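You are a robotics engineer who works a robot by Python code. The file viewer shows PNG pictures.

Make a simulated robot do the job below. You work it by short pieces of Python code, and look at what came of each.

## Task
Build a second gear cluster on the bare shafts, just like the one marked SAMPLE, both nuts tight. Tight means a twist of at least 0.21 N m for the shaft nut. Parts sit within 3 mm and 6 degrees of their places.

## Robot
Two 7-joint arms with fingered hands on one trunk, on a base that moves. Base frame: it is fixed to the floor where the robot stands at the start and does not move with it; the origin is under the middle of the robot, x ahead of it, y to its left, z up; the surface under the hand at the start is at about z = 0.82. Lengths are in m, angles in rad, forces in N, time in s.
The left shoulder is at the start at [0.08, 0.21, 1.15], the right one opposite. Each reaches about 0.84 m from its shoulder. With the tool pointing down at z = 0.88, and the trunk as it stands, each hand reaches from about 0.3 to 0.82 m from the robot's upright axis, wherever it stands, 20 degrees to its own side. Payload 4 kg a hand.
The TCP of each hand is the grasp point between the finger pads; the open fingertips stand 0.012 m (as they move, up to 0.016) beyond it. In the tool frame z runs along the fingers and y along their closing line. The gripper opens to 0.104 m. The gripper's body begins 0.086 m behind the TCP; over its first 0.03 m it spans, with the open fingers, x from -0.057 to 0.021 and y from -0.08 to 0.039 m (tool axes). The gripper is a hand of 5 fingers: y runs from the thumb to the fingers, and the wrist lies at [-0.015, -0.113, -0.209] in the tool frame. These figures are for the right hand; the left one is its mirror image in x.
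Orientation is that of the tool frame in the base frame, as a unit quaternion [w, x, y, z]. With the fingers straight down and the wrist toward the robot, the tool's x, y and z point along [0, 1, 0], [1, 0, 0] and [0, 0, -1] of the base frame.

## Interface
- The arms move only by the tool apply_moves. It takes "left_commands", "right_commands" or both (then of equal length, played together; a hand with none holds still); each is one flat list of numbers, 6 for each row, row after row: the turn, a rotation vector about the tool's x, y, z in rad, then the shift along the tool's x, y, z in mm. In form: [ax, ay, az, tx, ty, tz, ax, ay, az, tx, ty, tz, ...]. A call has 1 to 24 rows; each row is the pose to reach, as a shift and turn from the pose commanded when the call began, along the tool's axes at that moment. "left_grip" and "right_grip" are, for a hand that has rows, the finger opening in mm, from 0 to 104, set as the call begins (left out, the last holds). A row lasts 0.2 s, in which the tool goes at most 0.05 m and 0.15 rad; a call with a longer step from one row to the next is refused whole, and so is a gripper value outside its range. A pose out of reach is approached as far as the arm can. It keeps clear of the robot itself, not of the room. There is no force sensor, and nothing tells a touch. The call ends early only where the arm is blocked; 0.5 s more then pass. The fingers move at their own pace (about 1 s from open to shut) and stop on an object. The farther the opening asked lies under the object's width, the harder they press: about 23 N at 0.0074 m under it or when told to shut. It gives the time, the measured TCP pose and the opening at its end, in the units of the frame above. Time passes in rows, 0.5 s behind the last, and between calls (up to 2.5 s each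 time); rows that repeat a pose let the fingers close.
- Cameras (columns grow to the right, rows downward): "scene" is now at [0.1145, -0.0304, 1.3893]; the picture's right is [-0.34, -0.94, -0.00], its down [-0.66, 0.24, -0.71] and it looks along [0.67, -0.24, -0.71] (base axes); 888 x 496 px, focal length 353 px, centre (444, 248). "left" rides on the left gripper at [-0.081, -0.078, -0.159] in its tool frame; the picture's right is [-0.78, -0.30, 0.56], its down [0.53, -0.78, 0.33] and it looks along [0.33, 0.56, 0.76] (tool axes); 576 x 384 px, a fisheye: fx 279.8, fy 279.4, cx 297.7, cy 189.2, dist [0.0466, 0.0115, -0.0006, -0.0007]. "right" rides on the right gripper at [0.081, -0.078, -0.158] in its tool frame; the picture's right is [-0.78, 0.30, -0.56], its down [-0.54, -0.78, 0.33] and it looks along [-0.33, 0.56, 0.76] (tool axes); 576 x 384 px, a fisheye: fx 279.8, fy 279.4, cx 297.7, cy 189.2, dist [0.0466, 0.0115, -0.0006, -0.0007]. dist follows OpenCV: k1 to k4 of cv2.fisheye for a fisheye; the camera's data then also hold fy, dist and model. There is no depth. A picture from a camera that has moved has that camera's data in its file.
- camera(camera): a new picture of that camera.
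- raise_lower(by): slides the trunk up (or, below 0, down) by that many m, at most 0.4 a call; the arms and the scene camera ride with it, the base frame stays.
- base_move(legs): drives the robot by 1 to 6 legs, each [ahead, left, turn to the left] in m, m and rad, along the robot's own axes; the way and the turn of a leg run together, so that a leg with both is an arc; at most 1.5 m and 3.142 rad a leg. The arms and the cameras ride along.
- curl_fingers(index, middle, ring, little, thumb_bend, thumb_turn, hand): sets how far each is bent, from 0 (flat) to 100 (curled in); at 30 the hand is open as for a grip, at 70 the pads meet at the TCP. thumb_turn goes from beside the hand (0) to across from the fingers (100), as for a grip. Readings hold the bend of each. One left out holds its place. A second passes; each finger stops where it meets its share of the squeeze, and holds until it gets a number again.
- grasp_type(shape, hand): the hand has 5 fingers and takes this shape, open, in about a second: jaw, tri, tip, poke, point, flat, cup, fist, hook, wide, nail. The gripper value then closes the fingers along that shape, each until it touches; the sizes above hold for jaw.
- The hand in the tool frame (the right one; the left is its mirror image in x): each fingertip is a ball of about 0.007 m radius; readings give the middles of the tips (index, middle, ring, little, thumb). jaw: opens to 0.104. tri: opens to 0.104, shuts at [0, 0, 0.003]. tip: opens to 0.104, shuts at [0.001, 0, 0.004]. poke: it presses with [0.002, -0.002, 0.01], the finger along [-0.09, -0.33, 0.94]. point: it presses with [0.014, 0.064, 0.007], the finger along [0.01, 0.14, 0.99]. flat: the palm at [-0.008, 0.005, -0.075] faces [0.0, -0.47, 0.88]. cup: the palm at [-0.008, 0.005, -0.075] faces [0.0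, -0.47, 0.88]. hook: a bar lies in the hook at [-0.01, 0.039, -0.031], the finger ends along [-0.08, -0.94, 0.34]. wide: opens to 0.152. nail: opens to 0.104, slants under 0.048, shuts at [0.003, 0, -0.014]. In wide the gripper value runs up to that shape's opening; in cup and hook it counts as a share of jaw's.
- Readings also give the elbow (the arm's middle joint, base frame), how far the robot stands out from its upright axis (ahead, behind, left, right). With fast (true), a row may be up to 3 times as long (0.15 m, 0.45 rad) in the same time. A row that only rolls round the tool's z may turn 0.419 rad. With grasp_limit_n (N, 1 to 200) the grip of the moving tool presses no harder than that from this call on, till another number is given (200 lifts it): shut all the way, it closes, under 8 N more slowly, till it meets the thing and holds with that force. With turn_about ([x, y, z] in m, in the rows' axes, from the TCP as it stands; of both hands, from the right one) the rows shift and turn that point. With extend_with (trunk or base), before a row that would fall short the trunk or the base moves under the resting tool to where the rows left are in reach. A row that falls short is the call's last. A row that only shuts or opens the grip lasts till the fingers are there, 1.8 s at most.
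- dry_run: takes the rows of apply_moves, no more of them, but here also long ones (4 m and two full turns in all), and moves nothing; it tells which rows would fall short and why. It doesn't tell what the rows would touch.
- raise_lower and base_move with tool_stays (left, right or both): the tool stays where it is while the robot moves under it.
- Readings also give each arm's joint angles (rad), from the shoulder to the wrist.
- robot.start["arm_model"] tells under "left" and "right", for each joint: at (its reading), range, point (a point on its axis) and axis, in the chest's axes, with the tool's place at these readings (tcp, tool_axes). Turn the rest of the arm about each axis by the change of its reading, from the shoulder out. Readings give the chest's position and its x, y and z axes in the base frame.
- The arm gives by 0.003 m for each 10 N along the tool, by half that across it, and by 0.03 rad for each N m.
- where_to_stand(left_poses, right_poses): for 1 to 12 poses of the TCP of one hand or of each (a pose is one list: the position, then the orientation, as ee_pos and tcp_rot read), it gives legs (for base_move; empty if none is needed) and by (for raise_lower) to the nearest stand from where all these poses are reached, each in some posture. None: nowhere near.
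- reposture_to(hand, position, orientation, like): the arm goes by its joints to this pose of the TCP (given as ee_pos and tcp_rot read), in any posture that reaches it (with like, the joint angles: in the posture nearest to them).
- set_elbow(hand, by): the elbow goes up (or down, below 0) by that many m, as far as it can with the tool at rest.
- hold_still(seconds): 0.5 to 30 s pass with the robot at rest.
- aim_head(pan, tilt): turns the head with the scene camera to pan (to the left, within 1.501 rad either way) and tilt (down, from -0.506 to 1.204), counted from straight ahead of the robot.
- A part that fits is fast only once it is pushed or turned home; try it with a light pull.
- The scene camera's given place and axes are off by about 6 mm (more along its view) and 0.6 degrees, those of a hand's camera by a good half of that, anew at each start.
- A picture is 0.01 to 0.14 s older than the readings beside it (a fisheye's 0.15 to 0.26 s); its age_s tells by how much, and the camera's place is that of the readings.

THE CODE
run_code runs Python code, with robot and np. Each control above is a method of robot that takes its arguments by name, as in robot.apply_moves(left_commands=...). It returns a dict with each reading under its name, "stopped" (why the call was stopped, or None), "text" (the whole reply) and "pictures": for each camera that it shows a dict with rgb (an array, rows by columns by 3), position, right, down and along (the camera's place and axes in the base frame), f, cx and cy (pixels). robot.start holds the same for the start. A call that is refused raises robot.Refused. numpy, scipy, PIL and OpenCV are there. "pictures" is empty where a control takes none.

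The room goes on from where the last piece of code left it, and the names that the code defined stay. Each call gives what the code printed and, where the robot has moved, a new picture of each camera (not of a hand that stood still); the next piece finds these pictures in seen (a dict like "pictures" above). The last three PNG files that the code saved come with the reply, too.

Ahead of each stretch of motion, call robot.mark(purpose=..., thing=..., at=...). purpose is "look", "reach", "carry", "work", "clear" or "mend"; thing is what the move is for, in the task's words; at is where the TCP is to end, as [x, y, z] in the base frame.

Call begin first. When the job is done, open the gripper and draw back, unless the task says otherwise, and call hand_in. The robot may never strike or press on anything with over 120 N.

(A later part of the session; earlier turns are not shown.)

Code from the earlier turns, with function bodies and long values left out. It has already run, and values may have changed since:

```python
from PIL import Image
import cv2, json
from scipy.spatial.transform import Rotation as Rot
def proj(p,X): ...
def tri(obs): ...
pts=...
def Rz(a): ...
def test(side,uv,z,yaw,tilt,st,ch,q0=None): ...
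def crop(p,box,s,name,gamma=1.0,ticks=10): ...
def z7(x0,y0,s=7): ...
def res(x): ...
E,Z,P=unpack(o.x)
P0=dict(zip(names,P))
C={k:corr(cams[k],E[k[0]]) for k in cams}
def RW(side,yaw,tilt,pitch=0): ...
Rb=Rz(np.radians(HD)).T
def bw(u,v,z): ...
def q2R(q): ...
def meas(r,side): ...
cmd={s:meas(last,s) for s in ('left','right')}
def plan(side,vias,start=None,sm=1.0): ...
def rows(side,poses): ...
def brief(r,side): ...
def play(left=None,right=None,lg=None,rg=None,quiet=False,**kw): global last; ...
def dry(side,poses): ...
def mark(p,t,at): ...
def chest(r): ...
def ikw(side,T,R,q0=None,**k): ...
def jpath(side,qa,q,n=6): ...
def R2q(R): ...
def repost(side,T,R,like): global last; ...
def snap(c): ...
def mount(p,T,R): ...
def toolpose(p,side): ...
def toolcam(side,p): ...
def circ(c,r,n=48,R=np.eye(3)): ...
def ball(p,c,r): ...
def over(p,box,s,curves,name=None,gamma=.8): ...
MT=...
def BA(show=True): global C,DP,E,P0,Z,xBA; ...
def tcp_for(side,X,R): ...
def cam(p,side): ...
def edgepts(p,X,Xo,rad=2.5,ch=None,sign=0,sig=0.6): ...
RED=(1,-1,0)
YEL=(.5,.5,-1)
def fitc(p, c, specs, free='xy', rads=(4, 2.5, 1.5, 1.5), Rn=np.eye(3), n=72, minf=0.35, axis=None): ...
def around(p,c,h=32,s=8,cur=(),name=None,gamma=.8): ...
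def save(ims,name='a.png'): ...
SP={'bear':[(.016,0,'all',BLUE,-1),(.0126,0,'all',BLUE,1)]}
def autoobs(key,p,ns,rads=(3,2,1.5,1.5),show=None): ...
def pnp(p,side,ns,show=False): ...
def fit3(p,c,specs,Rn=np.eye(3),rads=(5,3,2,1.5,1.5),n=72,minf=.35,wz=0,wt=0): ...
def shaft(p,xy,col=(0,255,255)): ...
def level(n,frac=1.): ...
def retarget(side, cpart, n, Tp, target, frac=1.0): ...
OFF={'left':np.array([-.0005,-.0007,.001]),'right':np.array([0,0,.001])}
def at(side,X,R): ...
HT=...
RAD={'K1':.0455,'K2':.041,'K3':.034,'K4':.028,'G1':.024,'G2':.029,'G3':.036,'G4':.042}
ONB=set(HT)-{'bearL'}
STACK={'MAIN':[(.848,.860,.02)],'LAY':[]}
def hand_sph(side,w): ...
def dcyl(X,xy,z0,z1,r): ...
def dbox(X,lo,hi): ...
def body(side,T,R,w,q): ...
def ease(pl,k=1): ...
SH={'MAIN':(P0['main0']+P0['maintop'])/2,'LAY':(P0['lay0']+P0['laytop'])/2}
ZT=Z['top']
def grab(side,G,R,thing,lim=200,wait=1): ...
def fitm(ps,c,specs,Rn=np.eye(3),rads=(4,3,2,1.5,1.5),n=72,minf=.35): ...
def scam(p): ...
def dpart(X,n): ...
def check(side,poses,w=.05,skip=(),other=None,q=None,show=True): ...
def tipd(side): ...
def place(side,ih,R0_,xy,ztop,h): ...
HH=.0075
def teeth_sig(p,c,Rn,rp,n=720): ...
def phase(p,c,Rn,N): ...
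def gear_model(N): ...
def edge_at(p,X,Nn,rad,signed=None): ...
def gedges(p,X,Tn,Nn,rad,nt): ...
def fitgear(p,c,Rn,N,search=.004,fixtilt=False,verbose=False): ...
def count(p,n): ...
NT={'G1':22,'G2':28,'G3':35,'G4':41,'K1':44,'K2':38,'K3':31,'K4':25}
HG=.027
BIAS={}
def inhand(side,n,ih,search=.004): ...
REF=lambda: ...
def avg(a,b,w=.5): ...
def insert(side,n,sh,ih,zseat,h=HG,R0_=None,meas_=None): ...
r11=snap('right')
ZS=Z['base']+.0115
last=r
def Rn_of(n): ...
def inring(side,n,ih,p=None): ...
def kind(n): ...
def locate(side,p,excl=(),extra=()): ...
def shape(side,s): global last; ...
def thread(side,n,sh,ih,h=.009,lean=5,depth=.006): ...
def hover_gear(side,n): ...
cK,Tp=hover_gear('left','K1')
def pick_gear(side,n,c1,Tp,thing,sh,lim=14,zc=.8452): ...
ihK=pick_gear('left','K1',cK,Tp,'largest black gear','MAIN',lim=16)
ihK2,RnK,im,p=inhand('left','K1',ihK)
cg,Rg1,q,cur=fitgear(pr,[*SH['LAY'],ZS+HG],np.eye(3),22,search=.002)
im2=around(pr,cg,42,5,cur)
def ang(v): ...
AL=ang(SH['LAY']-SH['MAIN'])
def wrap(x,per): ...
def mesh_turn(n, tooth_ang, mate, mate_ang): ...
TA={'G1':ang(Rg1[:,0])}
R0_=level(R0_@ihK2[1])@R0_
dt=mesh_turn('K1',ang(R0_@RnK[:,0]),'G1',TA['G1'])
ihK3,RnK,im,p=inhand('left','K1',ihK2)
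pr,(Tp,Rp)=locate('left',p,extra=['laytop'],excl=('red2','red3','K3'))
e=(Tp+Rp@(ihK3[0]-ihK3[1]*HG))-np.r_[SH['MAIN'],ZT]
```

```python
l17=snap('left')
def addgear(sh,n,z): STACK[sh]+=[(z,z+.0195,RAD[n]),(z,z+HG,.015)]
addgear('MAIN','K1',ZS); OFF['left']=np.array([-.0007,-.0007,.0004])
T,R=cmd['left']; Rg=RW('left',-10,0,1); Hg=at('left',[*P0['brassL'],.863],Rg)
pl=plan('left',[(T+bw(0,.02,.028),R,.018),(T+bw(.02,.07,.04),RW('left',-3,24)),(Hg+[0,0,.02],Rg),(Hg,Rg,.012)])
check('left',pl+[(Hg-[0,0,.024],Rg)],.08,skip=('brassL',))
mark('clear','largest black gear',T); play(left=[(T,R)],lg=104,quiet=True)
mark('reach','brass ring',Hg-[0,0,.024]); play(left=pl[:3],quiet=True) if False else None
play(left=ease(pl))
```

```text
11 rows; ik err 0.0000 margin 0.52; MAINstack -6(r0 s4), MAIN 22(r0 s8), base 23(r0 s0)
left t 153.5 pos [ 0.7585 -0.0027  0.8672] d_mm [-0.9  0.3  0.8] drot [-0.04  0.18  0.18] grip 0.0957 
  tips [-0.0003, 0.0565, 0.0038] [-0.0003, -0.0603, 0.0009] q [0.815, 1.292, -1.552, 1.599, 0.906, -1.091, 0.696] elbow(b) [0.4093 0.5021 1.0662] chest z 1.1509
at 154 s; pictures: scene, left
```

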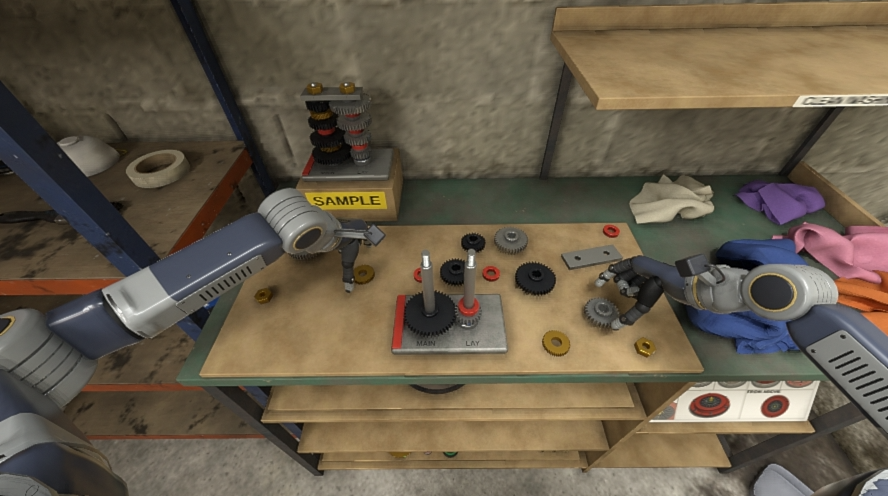

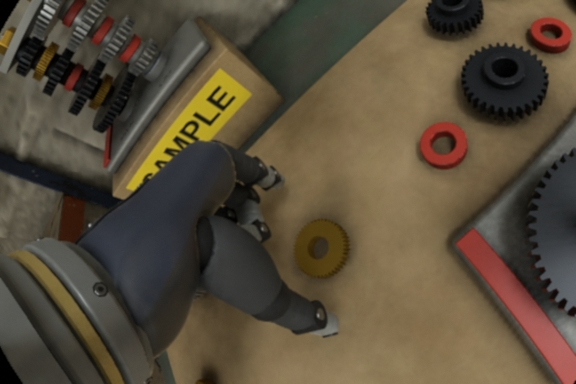

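```python
SP['brassH']=[(.0094,0,'near',YEL,1),(.0226,0,'far',YEL,-1),(.0222,-.009,'near',YEL,-1),(.0094,-.009,'far',YEL,1)]
def hover_ring(side,n):
    p=snap(side); pr,(Tp,Rp)=locate(side,p,excl=(n,)); zt=Z[pts[n][0]]; c0=np.r_[P0[n],zt]
    c1,rs,e,cur=fitc(pr,c0,SP[kind(n)+'H'],'xy'); BIAS.pop(n,None)
    ih0=(Rp.T@(c1-Tp),Rp.T@[0,0,1.]); a_,_,im,_=inring(side,n,ih0,p); BIAS[n]=(a_[0]-ih0[0],a_[1]-ih0[1]); print(n,'off map mm',np.round((c1-c0)*1000,1))
    return c1,Tp,im,pr
cR,Tp,im,pr=hover_ring('left','brassL')
s12=snap('scene'); Cs=scam(s12)
save([im,over(s12,(400,280,500,350),8,[(Cs,circ([*SH['MAIN'],ZS+HG-HH],.046,40)),(Cs,circ([*SH['LAY'],ZS+HG+.009],.017,24))],gamma=.6)])
```

```text
['K3', 'red4', 'red3', 'red2'] pnp [-0.      0.0013  0.0006  0.     -0.0001  0.0014] [-0.   0.1 -0.1 -0.1  0.1  0.1]
off [ 0.  -0.5 -0.6] rot [-0.09  0.2   0.13]
in hand shift mm [0.9 0.9 2.2] tilt change deg [ 1.   0.4 -0. ] 0.19
brassL off map mm [0.4 0.1 0. ]
at 157 s; pictures: a.png
```

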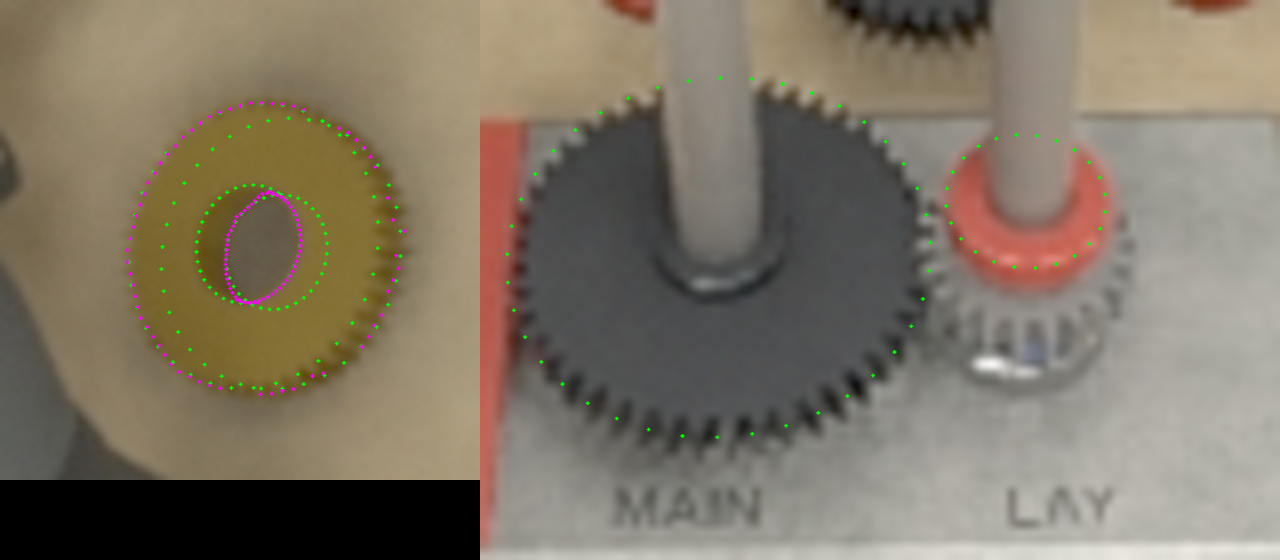

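```python
l18=snap('left')
def rectify(p,center,ex,ey,w,h,res=.00025,gamma=.6):
    xs=(np.arange(int(w/res))*res-w/2); ys=(h/2-np.arange(int(h/res))*res)
    X=np.asarray(center)+xs[None,:,None]*np.asarray(ex)+ys[:,None,None]*np.asarray(ey); uv=proj(p,X.reshape(-1,3)).reshape(len(ys),len(xs),2).astype(np.float32)
    a=cv2.remap(p['rgb'],uv[...,0],uv[...,1],cv2.INTER_CUBIC).astype(np.float32)/255; return (np.clip(a,0,1)**gamma*255).astype(np.uint8)
X1,e=tri([(C['s2'],*z7(180,70,5)(668,72)),(C['l1'],*z7(280,0,7)(137,300))]); X2,e2=tri([(C['s2'],*z7(180,70,5)(832,68)),(C['l1'],*z7(280,0,7)(388,108))]); print(Rb@X1,Rb@X2,e,e2)
SC=(X1+X2)/2; ex=(X2-X1)*[1,1,0]; ex/=np.linalg.norm(ex)
Image.fromarray(rectify(pr,SC-[0,0,.095],ex,[0,0,1.],.22,.23,gamma=.5)).save('a.png')
```

```text
[0.9829 0.336  1.1137] [0.9831 0.2698 1.1138] [array([-0.2,  0.6]), array([-0.2, -0.8])] [array([-0.2,  0.7]), array([-0.2, -0.9])]
at 159 s; pictures: a.png
```

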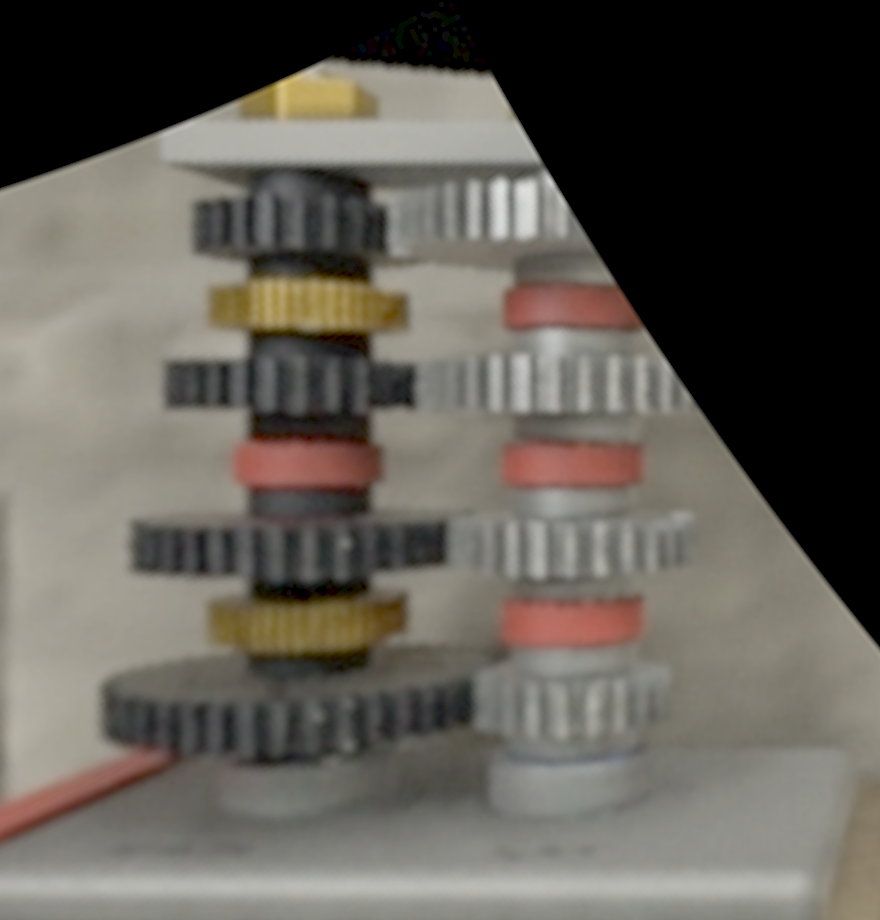

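```python
ZB=.830; HG=.0285; HS=.0105; ZS=.860
for n in HT: HT[n]={'K':.0285,'G':.0285}.get(n[0],HT[n]+.0015)
STACK={'MAIN':[(.848,.860,.02),(ZS+.0075,ZS+.021,.046),(ZS,ZS+HG,.015)],'LAY':[(.848,.860,.02),(ZS+.0075,ZS+.021,.024),(ZS,ZS+HG,.015),(ZS+HG,ZS+HG+HS,.017)]}
def addgear(sh,n,z): STACK[sh]+=[(z+.0075,z+.021,RAD[n]),(z,z+HG,.015)]
def dpart(X,n):
    if n[0] in 'KG': return np.minimum(dcyl(X,P0[n],.8,ZB+.021,RAD[n]),dcyl(X,P0[n],.8,ZB+HG,.015))
    return dcyl(X,P0[n],.8,ZB+HT[n],RAD[n])
OFF['left']=np.array([-.0003,-.0006,-.0002])
R=cmd['left'][1]; G=at('left',[*cR[:2],ZB+.0083],R); ih=(R.T@(cR-G+OFF['left']),R.T@[0,0,1.])
mark('reach','brass ring',G)
play(left=plan('left',[(G+[0,0,.013],R,.0025),(G,R,.006)]),lg=60)
play(left=[cmd['left']]*3,lg=0,grasp_limit_n=6); print(tipd('left'))
a_,_,im,_=inring('left','brassL',ih); save([im])
```

```text
left t 161.0 pos [ 0.7616 -0.0029  0.8442] d_mm [ 1.4 -0.2  3.1] drot [-0.17 -0.29  0.18] grip 0.059 
  tips [-0.0002, 0.0377, 0.0035] [-0.0005, -0.0376, 0.0031] q [0.819, 1.237, -1.581, 1.573, 0.852, -1.044, 0.691] elbow(b) [0.4041 0.4977 1.0522] chest z 1.15  
left t 163.3 pos [ 0.7622 -0.0037  0.844 ] d_mm [ 2.  -1.   2.9] drot [-0.36 -0.4   0.18] grip 0.0403 
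  tips [-0.0002, 0.0297, 0.004] [0.0001, -0.0232, 0.0022] q [0.819, 1.236, -1.581, 1.573, 0.846, -1.04, 0.693] elbow(b) [0.4041 0.4977 1.0522] chest z 1.1505  
0.05293146512236366
in hand shift mm [-1.6  4.8 -0.3] tilt change deg [-0.4  1.5 -0. ] 0.2
at 163 s; pictures: scene, left, a.png
```

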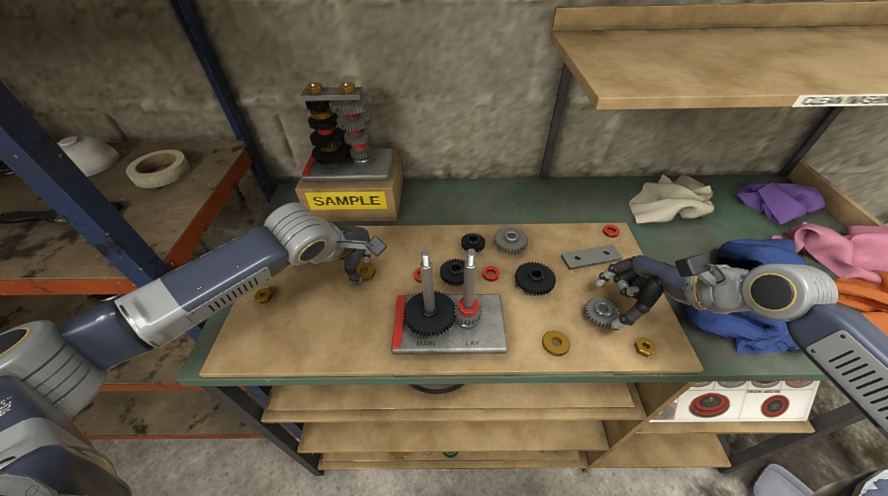

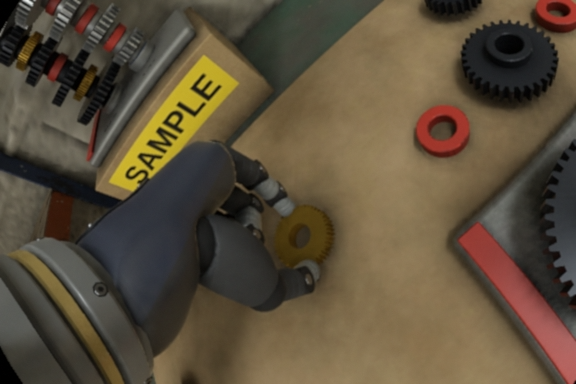

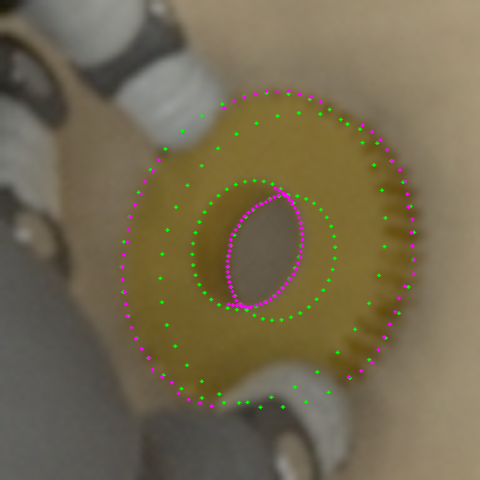

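```python
a_,_,im,p=inring('left','brassL',ih); pr,(Tp,Rp)=locate('left',p,excl=('brassL',)); ft=last['left_fingertips']
print(Tp,[(Tp+Rp@ft[i]).round(4) for i in (0,4)],Tp+Rp@a_[0],a_[0])
tc=toolcam('left',p); s13=snap('scene')
save([around(tc,a_[0],50,6,[(tc,ball(tc,ft[i],.007)) for i in (0,4)],gamma=.6),crop(s13,(335,245,395,295),12,None,.6)])
```

```text
in hand shift mm [-1.7  4.7 -0.5] tilt change deg [-0.4  0.8 -0. ] 0.18
['K3', 'red4', 'red3', 'red2'] pnp [-0.      0.0008  0.0006 -0.0001 -0.0002  0.0004] [ 0.   0.1 -0.  -0. ]
off [-2.2 -0.2 -2. ] rot [-0.33 -0.26  0.22]
[ 0.7624 -0.0026  0.8431] [array([ 0.7883, -0.0171,  0.8388]), array([0.7421, 0.0087, 0.8412])] [ 0.7643 -0.0062  0.8422] [-0.0022  0.0034  0.0008]
at 163 s; pictures: a.png
```

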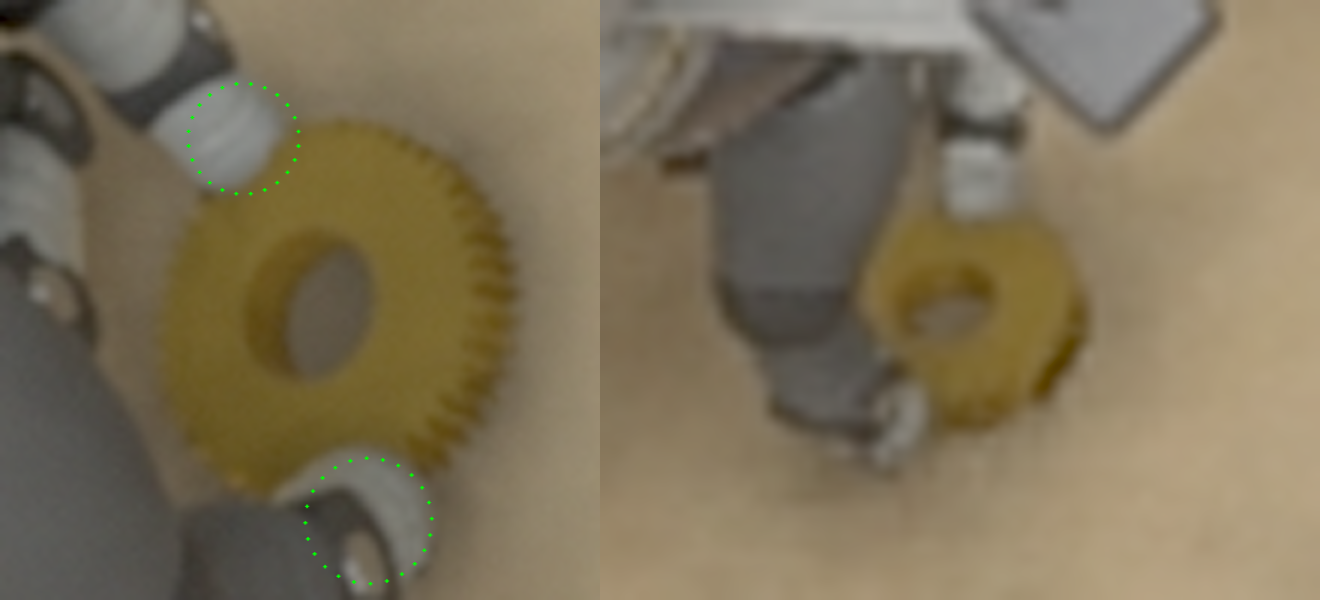

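```python
mark('carry','brass ring',[*SH['MAIN'],.995])
play(left=plan('left',[(G+[0,0,.032],R,.008)])); print(tipd('left'))
b1_,_,im,p=inring('left','brassL',a_); save([im])
```

```text
left t 164.8 pos [ 0.7612 -0.0028  0.8743] d_mm [ 1.  -0.1  1.2] drot [0.02 0.08 0.28] grip 0.0388 
  tips [0.0001, 0.0277, 0.0038] [0.0001, -0.0232, 0.0022] q [0.813, 1.304, -1.538, 1.599, 0.925, -1.101, 0.686] elbow(b) [0.4109 0.5018 1.0667] chest z 1.1489  
0.05092514113873422
in hand shift mm [-1.2 -2.1 -1.2] tilt change deg [-1.8  1.3  0.1] 0.16
at 165 s; pictures: scene, left, a.png
```

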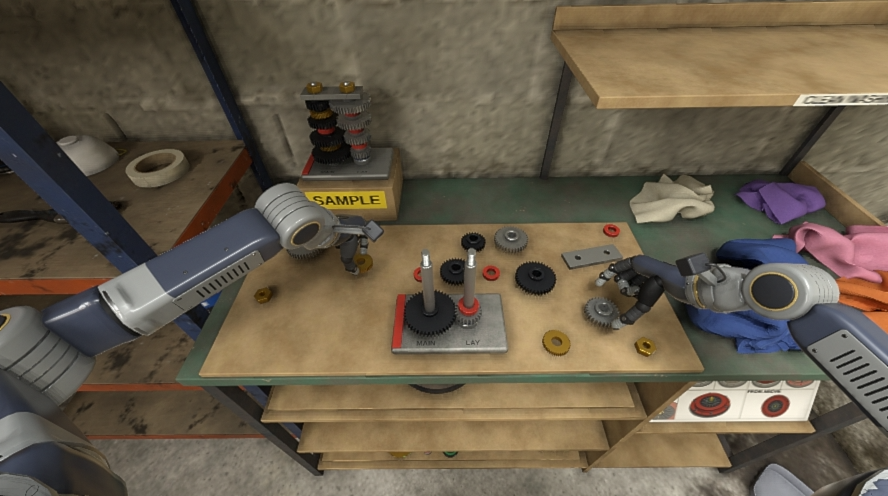

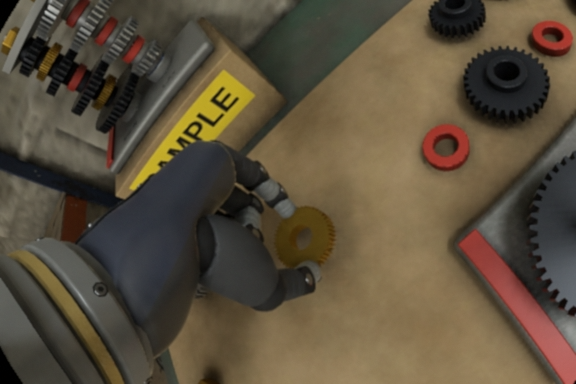

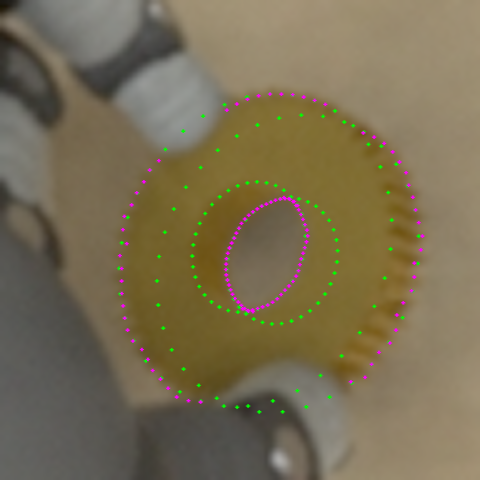

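```python
b2_,_,im,p2=inring('left','brassL',b1_); print(b2_)
save([around(tc,b2_[0],50,5,[],gamma=.6) for tc in (toolcam('left',p),toolcam('left',p2))])
```

```text
in hand shift mm [-0.   0.1 -0.1] tilt change deg [0.1 0.3 0. ] 0.16
(array([-0.0035,  0.0014, -0.0004]), array([-0.0379,  0.0242, -0.999 ]))
at 165 s; pictures: a.png
```

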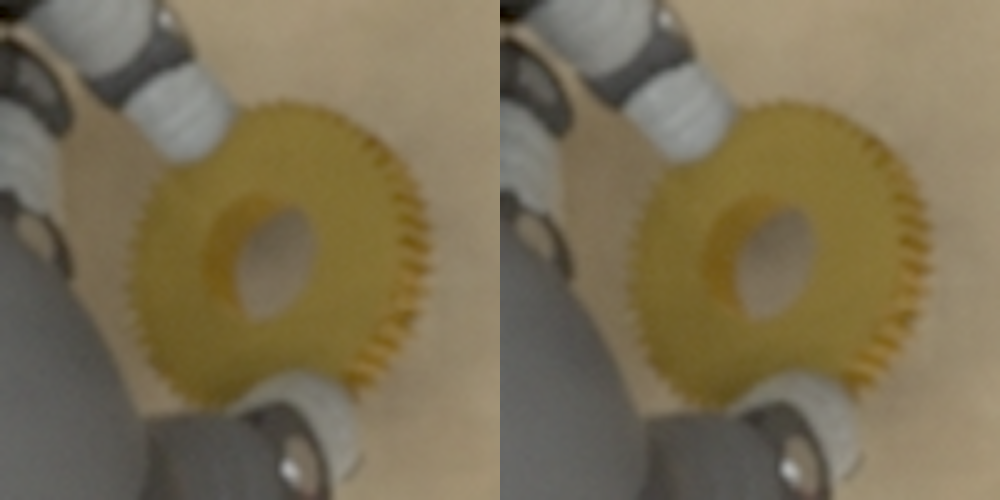

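```python
pr,(Tp,Rp)=pnp(l18,'left',['K3','red3','red2'])
for h in (.0102,):
    c,rs,e,cur=fitc(pr,[*cR[:2],.8403],[(.0094,0,'near',YEL,1),(.0226,0,'far',YEL,-1),(.0222,-h,'near',YEL,-1),(.0094,-h,'far',YEL,1)],'xyr'); print(c,rs,e)
    c,rs,e,cur=fitc(pr,[*P0['red3'],.8403],[(.0094,0,'near',RED,1),(.017,0,'far',RED,-1),(.017,-h,'near',RED,-1),(.0094,-h,'far',RED,1)],'xyr'); print(c,rs,e)
def onray(side,c,z):
    o=MT[side][0]+MT[side][1]@E[side[0]][:3]; return o+(c-o)*(z-o[2])/(c[2]-o[2])
ihb=(onray('left',b2_[0],.0022),b2_[1]); print(ihb); ONB.discard('brassL')
OFF['left']=np.array([-.0007,-.0003,-.0003])
H,R=place('left',ihb,RW('left',-5,0),SH['MAIN'],ZT+HS+.008,HS); T=cmd['left'][0]
pl=plan('left',[(T+bw(-.01,-.01,.04),cmd['left'][1],.025),(H+bw(.035,.045,.012),R,.036),(H+[0,0,.008],R,.025),(H,R,.01)])
check('left',pl,.04); play(left=ease(pl))
```

```text
[ 0.7582 -0.0022  0.8403] [0.0088 0.0225 0.0205 0.0106] 0.1389836491560797
[ 0.7155 -0.1161  0.8403] [0.0093 0.0172 0.0163 0.0104] 0.06717077704150148
(array([-0.0022,  0.0027,  0.0022]), array([-0.0379,  0.0242, -0.999 ]))
11 rows; ik err 0.0000 margin 0.33; MAIN 17(r10 s0)
left t 167.5 pos [ 0.5973 -0.0959  1.048 ] d_mm [-0.5  0.1  0.8] drot [ 0.26  0.12 -0.08] grip 0.0388 
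  tips [0.0001, 0.0277, 0.0038] [0.0001, -0.0232, 0.0022] q [0.463, 1.703, -1.225, 1.939, 1.164, -1.676, 1.328] elbow(b) [0.4845 0.4315 1.1792] chest z 1.1484
at 167 s; pictures: scene, left
```

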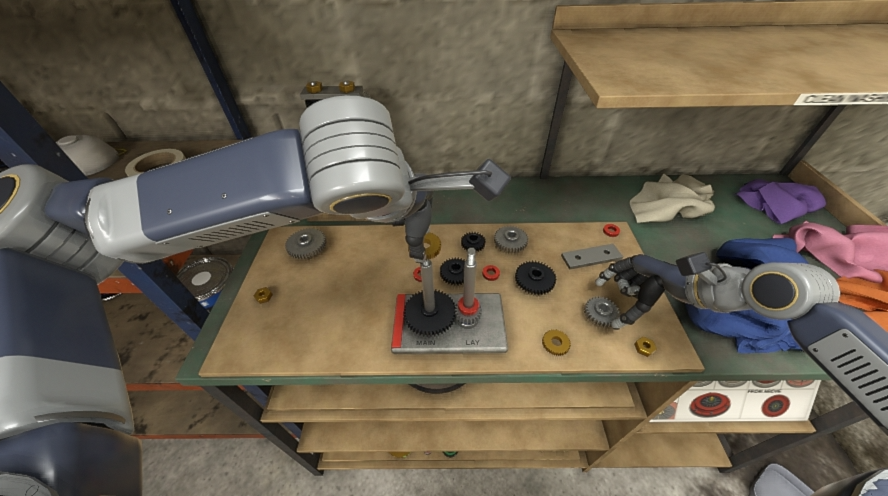

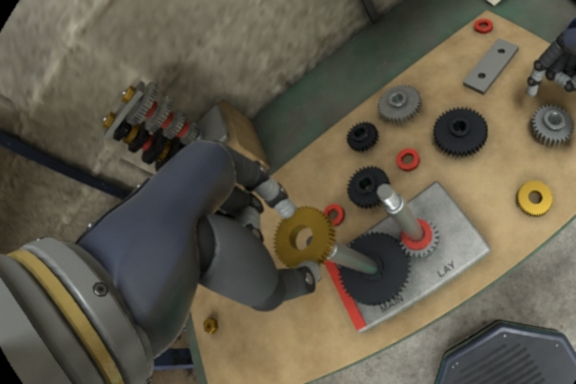

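```python
b3_,_,im,p=inring('left','brassL',b2_); ihb2=(onray('left',b3_[0],.0022),b3_[1]); pr,(Tp,Rp)=locate('left',p,extra=['laytop'])
print('bottom off axis',(Tp+Rp@(ihb2[0]-ihb2[1]*HS))-np.r_[SH['MAIN'],ZT])
save([im,over(p,(260,160,430,300),4,shaft(pr,SH['MAIN'])+shaft(pr,SH['LAY']))])
```

```text
in hand shift mm [0.7 0.8 2.2] tilt change deg [-1.6  0.5  0.1] 0.14
['laytop', 'K3', 'K2', 'brassR', 'red4', 'K4', 'red3', 'red2'] pnp [ 0.0012  0.0001 -0.002  -0.0005 -0.0029 -0.001 ] [ 0.3  0.1 -0.3 -0.4 -0.3 -0.8  0.1 -0.2  0.4  0.1 -0.3  0.6 -0.1  0.2  0.1  0.1]
off [ 0.7  0.1 -0.8] rot [0.16 0.02 0.03]
bottom off axis [-0.0019 -0.0003  0.0085]
at 167 s; pictures: a.png
```

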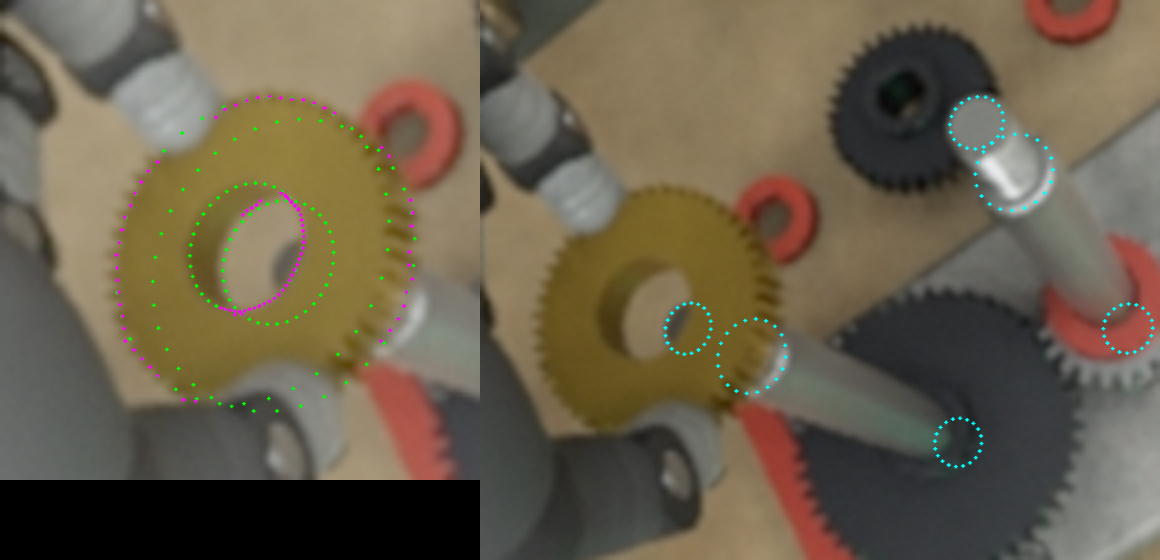

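```python
OFF['left']=cmd['left'][0]-Tp
def thread(side,n,sh,ih,ref,h=HS,lean=6,depth=.010):
    f=lambda zb:place(side,ih,cmd[side][1],SH[sh],zb+h,h)
    T0,R=f(ZT+.002); pc=ih[0]-ih[1]*h*.8
    R2=R@Rot.from_rotvec([0,np.radians(lean)*(1 if side=='right' else -1),0]).as_matrix()
    g=lambda zb:np.r_[SH[sh],zb+h*.2]-R2@pc+OFF[side]
    r=play(**{side:plan(side,[(T0,R,.008),(g(ZT-.027+.004),R2,.014),(g(ZT-.027-depth),R2,.006)])},quiet=True)
    d=np.array(r[side+'_ee_pos'])-cmd[side][0]; print('at shoulder d',np.round(d*1000,1),r[side+'_fingertips'][0],r[side+'_fingertips'][1],r[side+'_fingertips'][4])
    ih2,Rn,im,p=inring(side,n,ref); save([im]); return d[2]<.0025 and np.linalg.norm(ih2[0]-ref[0])<.004 and np.linalg.norm(ih2[1]-ref[1])<.15
ok=thread('left','brassL','MAIN',avg(ihb,ihb2),avg(b2_,b3_)); print(ok)
if ok:
    T,R=cmd['left']; Rw=RW('left',10,25,1); W=bw(.57,.26,1.07)
    pl=plan('left',[(T+bw(0,.045,.025),R,.03),(W,Rw)]); check('left',pl,.09)
    mark('clear','brass ring',W); play(left=[(T,R)]+pl,lg=96); STACK['MAIN']+=[(ZS+HG,ZS+HG+HS,.023)]
```

```text
at shoulder d [-1.4 -0.5  0.7] [0.0003, 0.0268, 0.0039] [0.009, -0.0024, -0.0586] [-0.0009, -0.0241, 0.0029]
in hand shift mm [-1.9 -1.7 -2. ] tilt change deg [-1.7  4.1  0.4] 0.15
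True
6 rows; ik err 0.0000 margin 0.41; MAIN 22(r0 s8)
left t 172.5 pos [0.6233 0.0606 1.069 ] d_mm [-0.4  1.4 -1. ] drot [ 0.25 -0.12  0.01] grip 0.0956 
  tips [0.0001, 0.0516, 0.0047] [0.0, -0.0565, 0.0025] q [1.194, 1.4, -0.944, 2.164, 1.377, -1.546, 1.178] elbow(b) [0.3206 0.5558 1.0868] chest z 1.1486
at 172 s; pictures: scene, left, a.png
```

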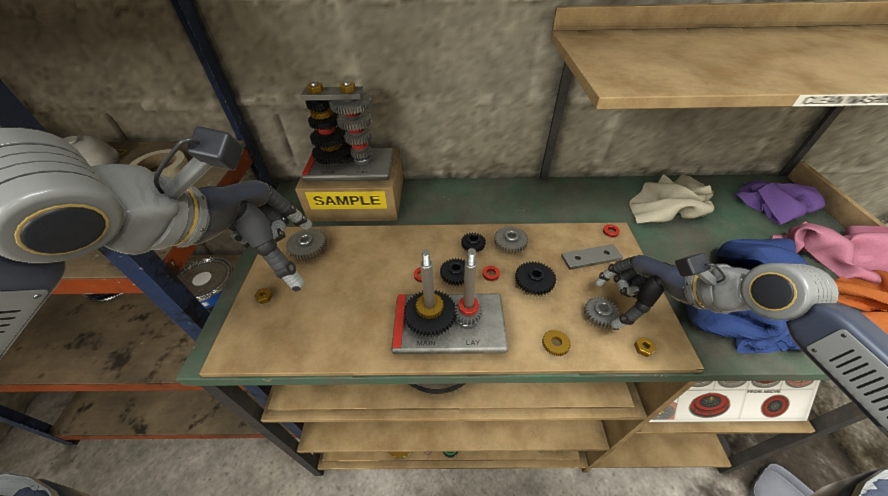

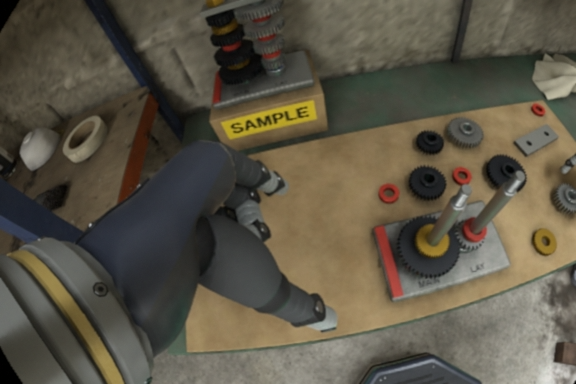

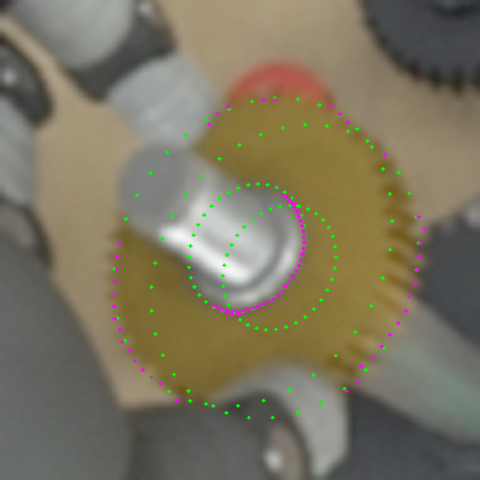

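```python
SP['redH']=[(.0093,0,'near',RED,1),(.0172,0,'far',RED,-1),(.0164,-.0102,'near',RED,-1),(.0103,-.0102,'far',RED,1)]
SP['brassH']=[(.0089,0,'near',YEL,1),(.0225,0,'far',YEL,-1),(.0207,-.0102,'near',YEL,-1),(.0105,-.0102,'far',YEL,1)]
LV=lambda k:ZS+(HG+HS)*(k-1)
OFFS={'left':np.array([-.0006,-.0003,-.0002]),'right':np.array([.0003,-.0026,.0006])}
def take_gear(side,n,c1,Tp,thing,lim=14,zc=.845):
    OFF[side]=(OFF[side]+2*(cmd[side][0]-Tp))/3
    R=cmd[side][1]; G=at(side,[*c1[:2],zc],R); ih=(R.T@(c1-G+OFF[side]),R.T@[0,0,1.])
    gap=grab(side,G,R,thing,lim=lim,wait=2)
    assert abs(gap-(2*NT[n]/1000+.007))<.006,'odd width'
    ih2,Rn,im,_=inhand(side,n,ih); assert np.linalg.norm(ih2[0]-ih[0])<.005
    ONB.discard(n); return avg(ih,ih2,.7),Rn
def carry_gear(side,n,ih,sh,R0_,vias,thing):
    OFF[side]=OFFS[side].copy(); H,R=place(side,ih,R0_,SH[sh],ZT+HG+.008,HG); G,Rg=cmd[side]
    pl=plan(side,[(G+[0,0,.008],Rg,.008),(G+[0,0,.035],Rg,.022)]+vias(G,Rg,H,R)+[(H+[0,0,.008],R,.03),(H,R,.01)])
    check(side,pl,2*NT[n]/1000-.006); mark('carry',thing,H-[0,0,ZT+.008-LV(int(n[1]))]); play(**{side:ease(pl)})
cG,Tp=hover_gear('right','G2')
ihG,RnG=take_gear('right','G2',cG,Tp,'second grey gear',lim=13)
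carry_gear('right','G2',ihG,'LAY',RW('right',3,30,1),lambda G,Rg,H,R:[(H+bw(0,-.08,.014),R,.04)],'second grey gear')
```

```text
['K2', 'brassR', 'red4', 'red3', 'red2'] pnp [-0.0004 -0.0002  0.0013 -0.0014  0.0003  0.0005] [ 0.1 -0.3 -0.1 -0.1  0.   0.2  0.1  0.1 -0.1  0.2]
off [ 1.5 -3.   2.2] rot [0.33 0.23 0.03]
G2 off map mm [0.2 0.2 0. ] bias [ 0.4 -0.2 -1.5] [-1.4 -0.5] (0.21, 0.37, 0.83)
right t 173.6 pos [ 0.5122 -0.4008  0.8494] d_mm [-2.1  1.9  0.3] drot [0.26 0.04 0.  ] grip 0.078 
  tips [0.0005, 0.0449, 0.0044] [-0.0002, -0.0456, 0.0023] q [1.552, 1.119, -1.667, 1.742, 1.475, -0.838, 0.258] elbow(b) [ 0.2153 -0.4126  1.0223] chest z 1.1486  
right t 175.7 pos [ 0.5121 -0.4008  0.8492] d_mm [-2.2  1.9  0.1] drot [0.11 0.2  0.13] grip 0.0474 
  tips [0.0006, 0.0286, 0.0038] [0.0004, -0.0341, 0.0032] q [1.552, 1.119, -1.667, 1.742, 1.475, -0.84, 0.258] elbow(b) [ 0.2136 -0.4127  1.02  ] chest z 1.1486  
tip distance 0.06270318971152904
in hand shift mm [ 0.3 -1.6 -0.5] tilt change deg [0.1 0.3 0. ] (0.19, 0.33, 0.72)
13 rows; ik err 0.0000 margin 0.34; LAY 23(r12 s4)
right t 178.7 pos [ 0.5793 -0.1636  1.0545] d_mm [-1.6  3.   1.7] drot [ 0.22 -0.02 -0.28] grip 0.0468 
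  tips [0.0006, 0.0286, 0.0038] [-0.0006, -0.0347, 0.0023] q [0.845, 1.717, -1.316, 2.035, 1.351, -1.072, 1.452] elbow(b) [ 0.4144 -0.3745  1.1874] chest z 1.1476
at 179 s; pictures: scene, right, a.png
```

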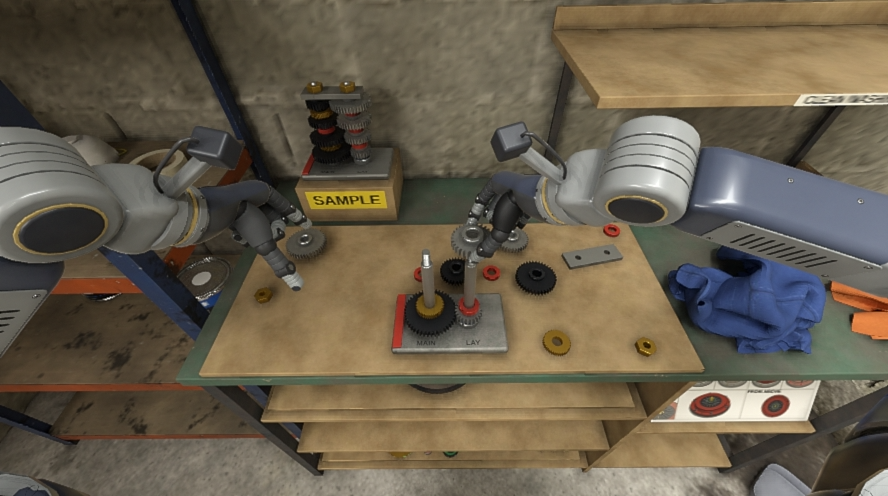

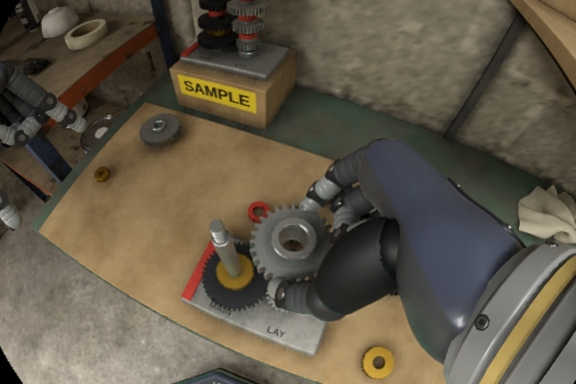

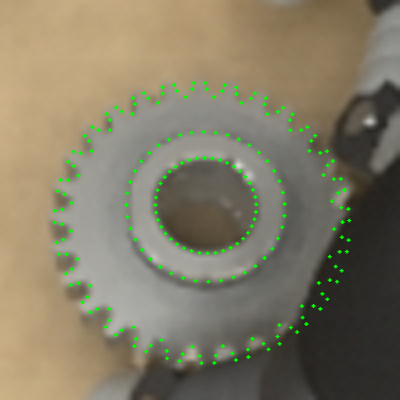

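```python
def seat_gear(side,n,sh,ih,mate=None,excl=()):
    ih2,Rn,im,p=inhand(side,n,ih); other='maintop' if sh=='LAY' else 'laytop'
    pr,(Tp,Rp)=locate(side,p,extra=[other],excl=excl)
    e=(Tp+Rp@(ih2[0]-ih2[1]*HG))-np.r_[SH[sh],ZT]; print('bottom off axis',e)
    save([im,around(pr,[*P0[other],ZT-.012],25,8,shaft(pr,P0[other])[:2])],'b.png')
    off=cmd[side][0]-Tp
    assert np.linalg.norm(e[:2])<.0045 and np.linalg.norm((off-OFFS[side])[:2])<.0025 and np.linalg.norm(ih2[1]-ih[1])<.09,'look first'
    OFF[side]=np.r_[off[:2],(off[2]+OFFS[side][2])/2]; ih3=avg(ih,ih2,.8); R0_=cmd[side][1]; R0_=level(R0_@ih3[1])@R0_
    if mate:
        dt=mesh_turn(n,ang(R0_@Rn[:,0]),mate,TA[mate]); print('mesh turn',np.degrees(dt)); R0_=Rz(dt)@R0_
    TA[n]=ang(R0_@Rn[:,0]); z=LV(int(n[1]))
    ok=insert(side,n,sh,ih3,z+.0003,h=HG,R0_=R0_)
    if ok: addgear(sh,n,z)
    return ok
seat_gear('right','G2','LAY',ihG,excl=('red3',))
```

```text
in hand shift mm [-0.4 -0.1  0.7] tilt change deg [ 1.6 -1.   1. ] (0.18, 0.31, 0.75)
['maintop', 'brassR'] pnp [-0.0017  0.      0.0007  0.0002 -0.001   0.0007] [ 0.  -0.  -0.1 -0. ]
off [ 0.7 -4.   0.5] rot [ 0.28  0.14 -0.17]
bottom off axis [-0.0002  0.0005  0.0073]
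at shoulder d [-2.2  1.5 -0.5] [0.0006, 0.0286, 0.0038] [-0.0006, -0.0347, 0.0023]
in hand shift mm [-0.2 -0.  -0.3] tilt change deg [-0.8 -0.  -0.5] (0.13, 0.33, 0.72)
right t 181.9 pos [ 0.5791 -0.1661  0.9169] d_mm [-2.1  1.7 -0.8] drot [-0.13  0.11  0.06] grip 0.0467 
  tips [0.0006, 0.0286, 0.0038] [-0.0002, -0.0326, 0.0034] q [0.881, 1.391, -1.7, 2.046, 0.878, -0.866, 1.508] elbow(b) [ 0.402  -0.3831  1.097 ] chest z 1.148
at 182 s; pictures: scene, right, b.png, a.png
```

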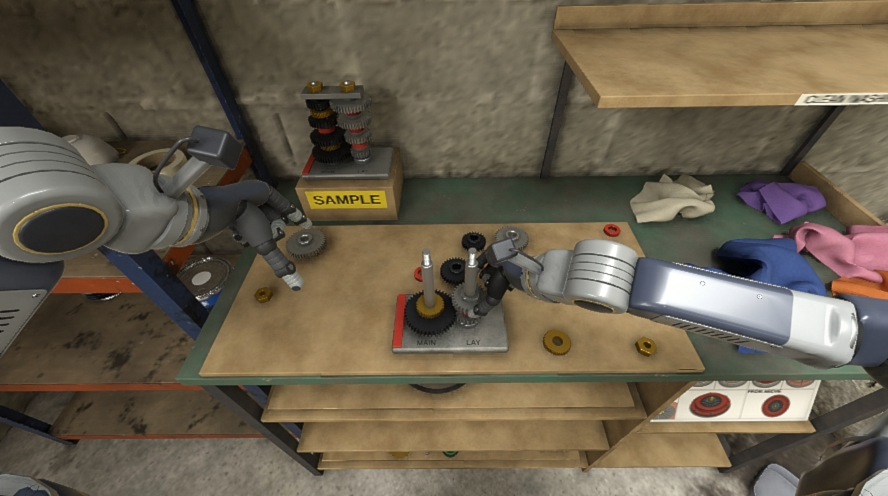

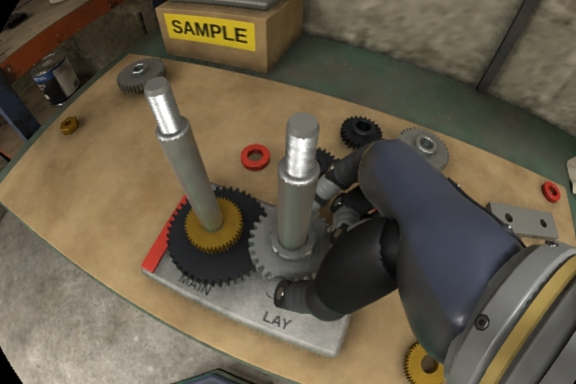

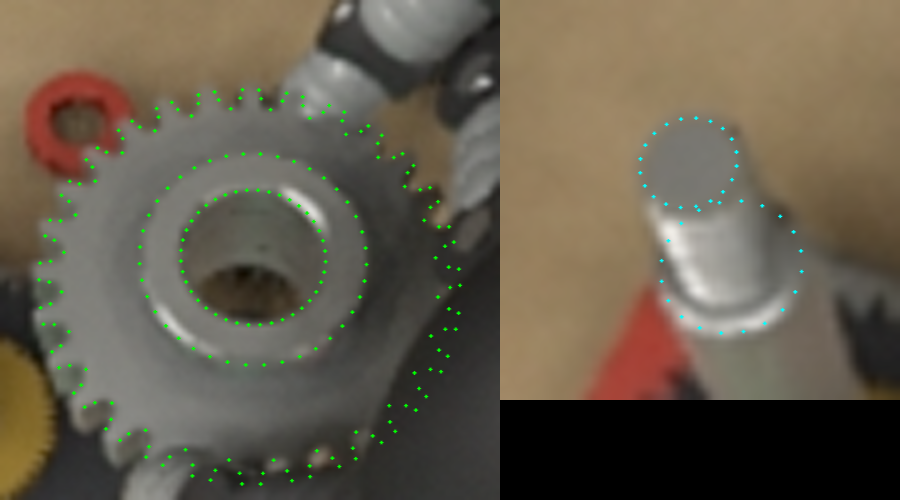

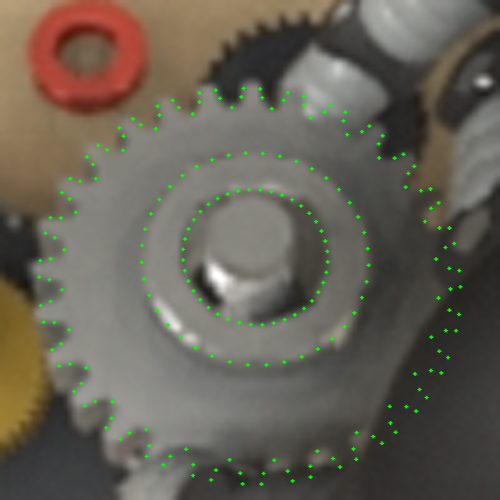

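```python
r18=snap('right'); OFF['right']=np.array([.0012,-.0028,.0012])
T,R=cmd['right']; Rg=RW('right',-20,0,0); Hg=np.r_[P0['red4'],.848]+OFF['right']
pl=plan('right',[(T+bw(0,-.06,.012),R,.025),(bw(.76,-.235,.895),RW('right',-14,14)),(Hg+[0,0,.012],Rg,.035),(Hg,Rg,.01)])
check('right',pl,.07,skip=('LAYstack','red4')); dry('right',pl)
mark('clear','second grey gear',T); shape('right','nail')
mark('reach','red spacer',Hg-[0,0,.024]); play(right=pl[:2],quiet=True) if False else None
```

```text
14 rows; ik err 0.0000 margin 0.52; shelf 20(r11 s18)
14 rows: every row is in reach
right fingertips at the last pose, as now bent (base frame): [[0.713, -0.577, 0.845], [0.684, -0.564, 0.908], [0.672, -0.576, 0.915], [0.663, -0.584, 0.919], [0.665, -0.538, 0.846]]
at 183 s; pictures: scene, right
```

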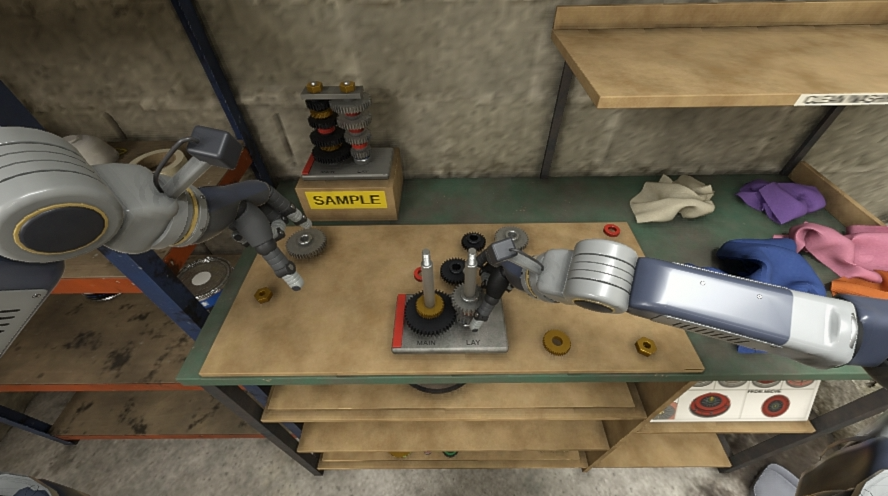

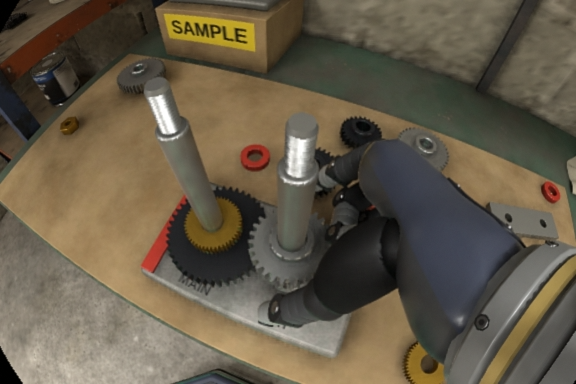

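```python
pl=plan('right',[(T+bw(0,-.06,.012),R,.04),(bw(.76,-.235,.895),RW('right',-14,14)),(Hg+[0,0,.012],Rg,.035),(Hg,Rg,.01)])
play(right=pl,rg=44)
OFF['left']=np.array([-.0005,-.0005,.0003])
for yaw in (25,35,45,55):
    Rl=RW('left',yaw,30,0); Hl=at('left',[*P0['K2'],.877],Rl)
    pl=plan('left',[(bw(.68,.04,1.06),RW('left',yaw*.7,30)),(Hl+[0,0,.10],Rl),(Hl+[0,0,.015],Rl),(Hl,Rl,.01)])
    print(yaw,end=' '); q=check('left',pl+[(Hl-[0,0,.032],Rl)],.094,skip=('K2',)); print(ikw('left',Hl-[0,0,.032],Rl,q,cen=.05)[3][[3,5]])
```

```text
right t 185.9 pos [ 0.688  -0.5575  0.8491] d_mm [-4.2  2.9 -0.1] drot [ 0.11  0.31 -0.08] grip 0.0438 
  tips [0.0018, 0.0284, -0.0141] [0.0019, -0.0298, -0.0151] q [0.73, 1.511, -1.841, 0.93, 1.237, -0.801, 0.777] elbow(b) [ 0.4394 -0.3555  1.1378] chest z 1.1494  
25 15 rows; ik err 0.0000 margin 0.41; LAY 2(r14 s25), MAIN 6(r14 s24), G3 12(r14 s1), base 20(r14 s12), red2 22(r14 s11)
[[ 0.5085  0.2558  1.0436]
 [ 0.5436 -0.042   1.0212]]
35 15 rows; ik err 0.0000 margin 0.41; LAY 7(r14 s25), MAIN 16(r14 s24), G3 18(r14 s0), base 19(r14 s13), red2 25(r14 s11)
[[ 0.5078  0.2285  1.0518]
 [ 0.5353 -0.0693  1.0212]]
45 15 rows; ik err 0.0000 margin 0.34; base 15(r14 s13), LAY 17(r14 s24), red2 22(r14 s1), MAIN 24(r14 s23), G3 24(r14 s0)
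[[ 0.5035  0.1991  1.0602]
 [ 0.5319 -0.0977  1.0212]]
55 15 rows; ik err 0.0000 margin 0.25; red2 16(r14 s1), base 18(r14 s13), LAY 23(r14 s24)
[[ 0.4951  0.1683  1.0683]
 [ 0.5335 -0.1262  1.0212]]
at 186 s; pictures: scene, right
```

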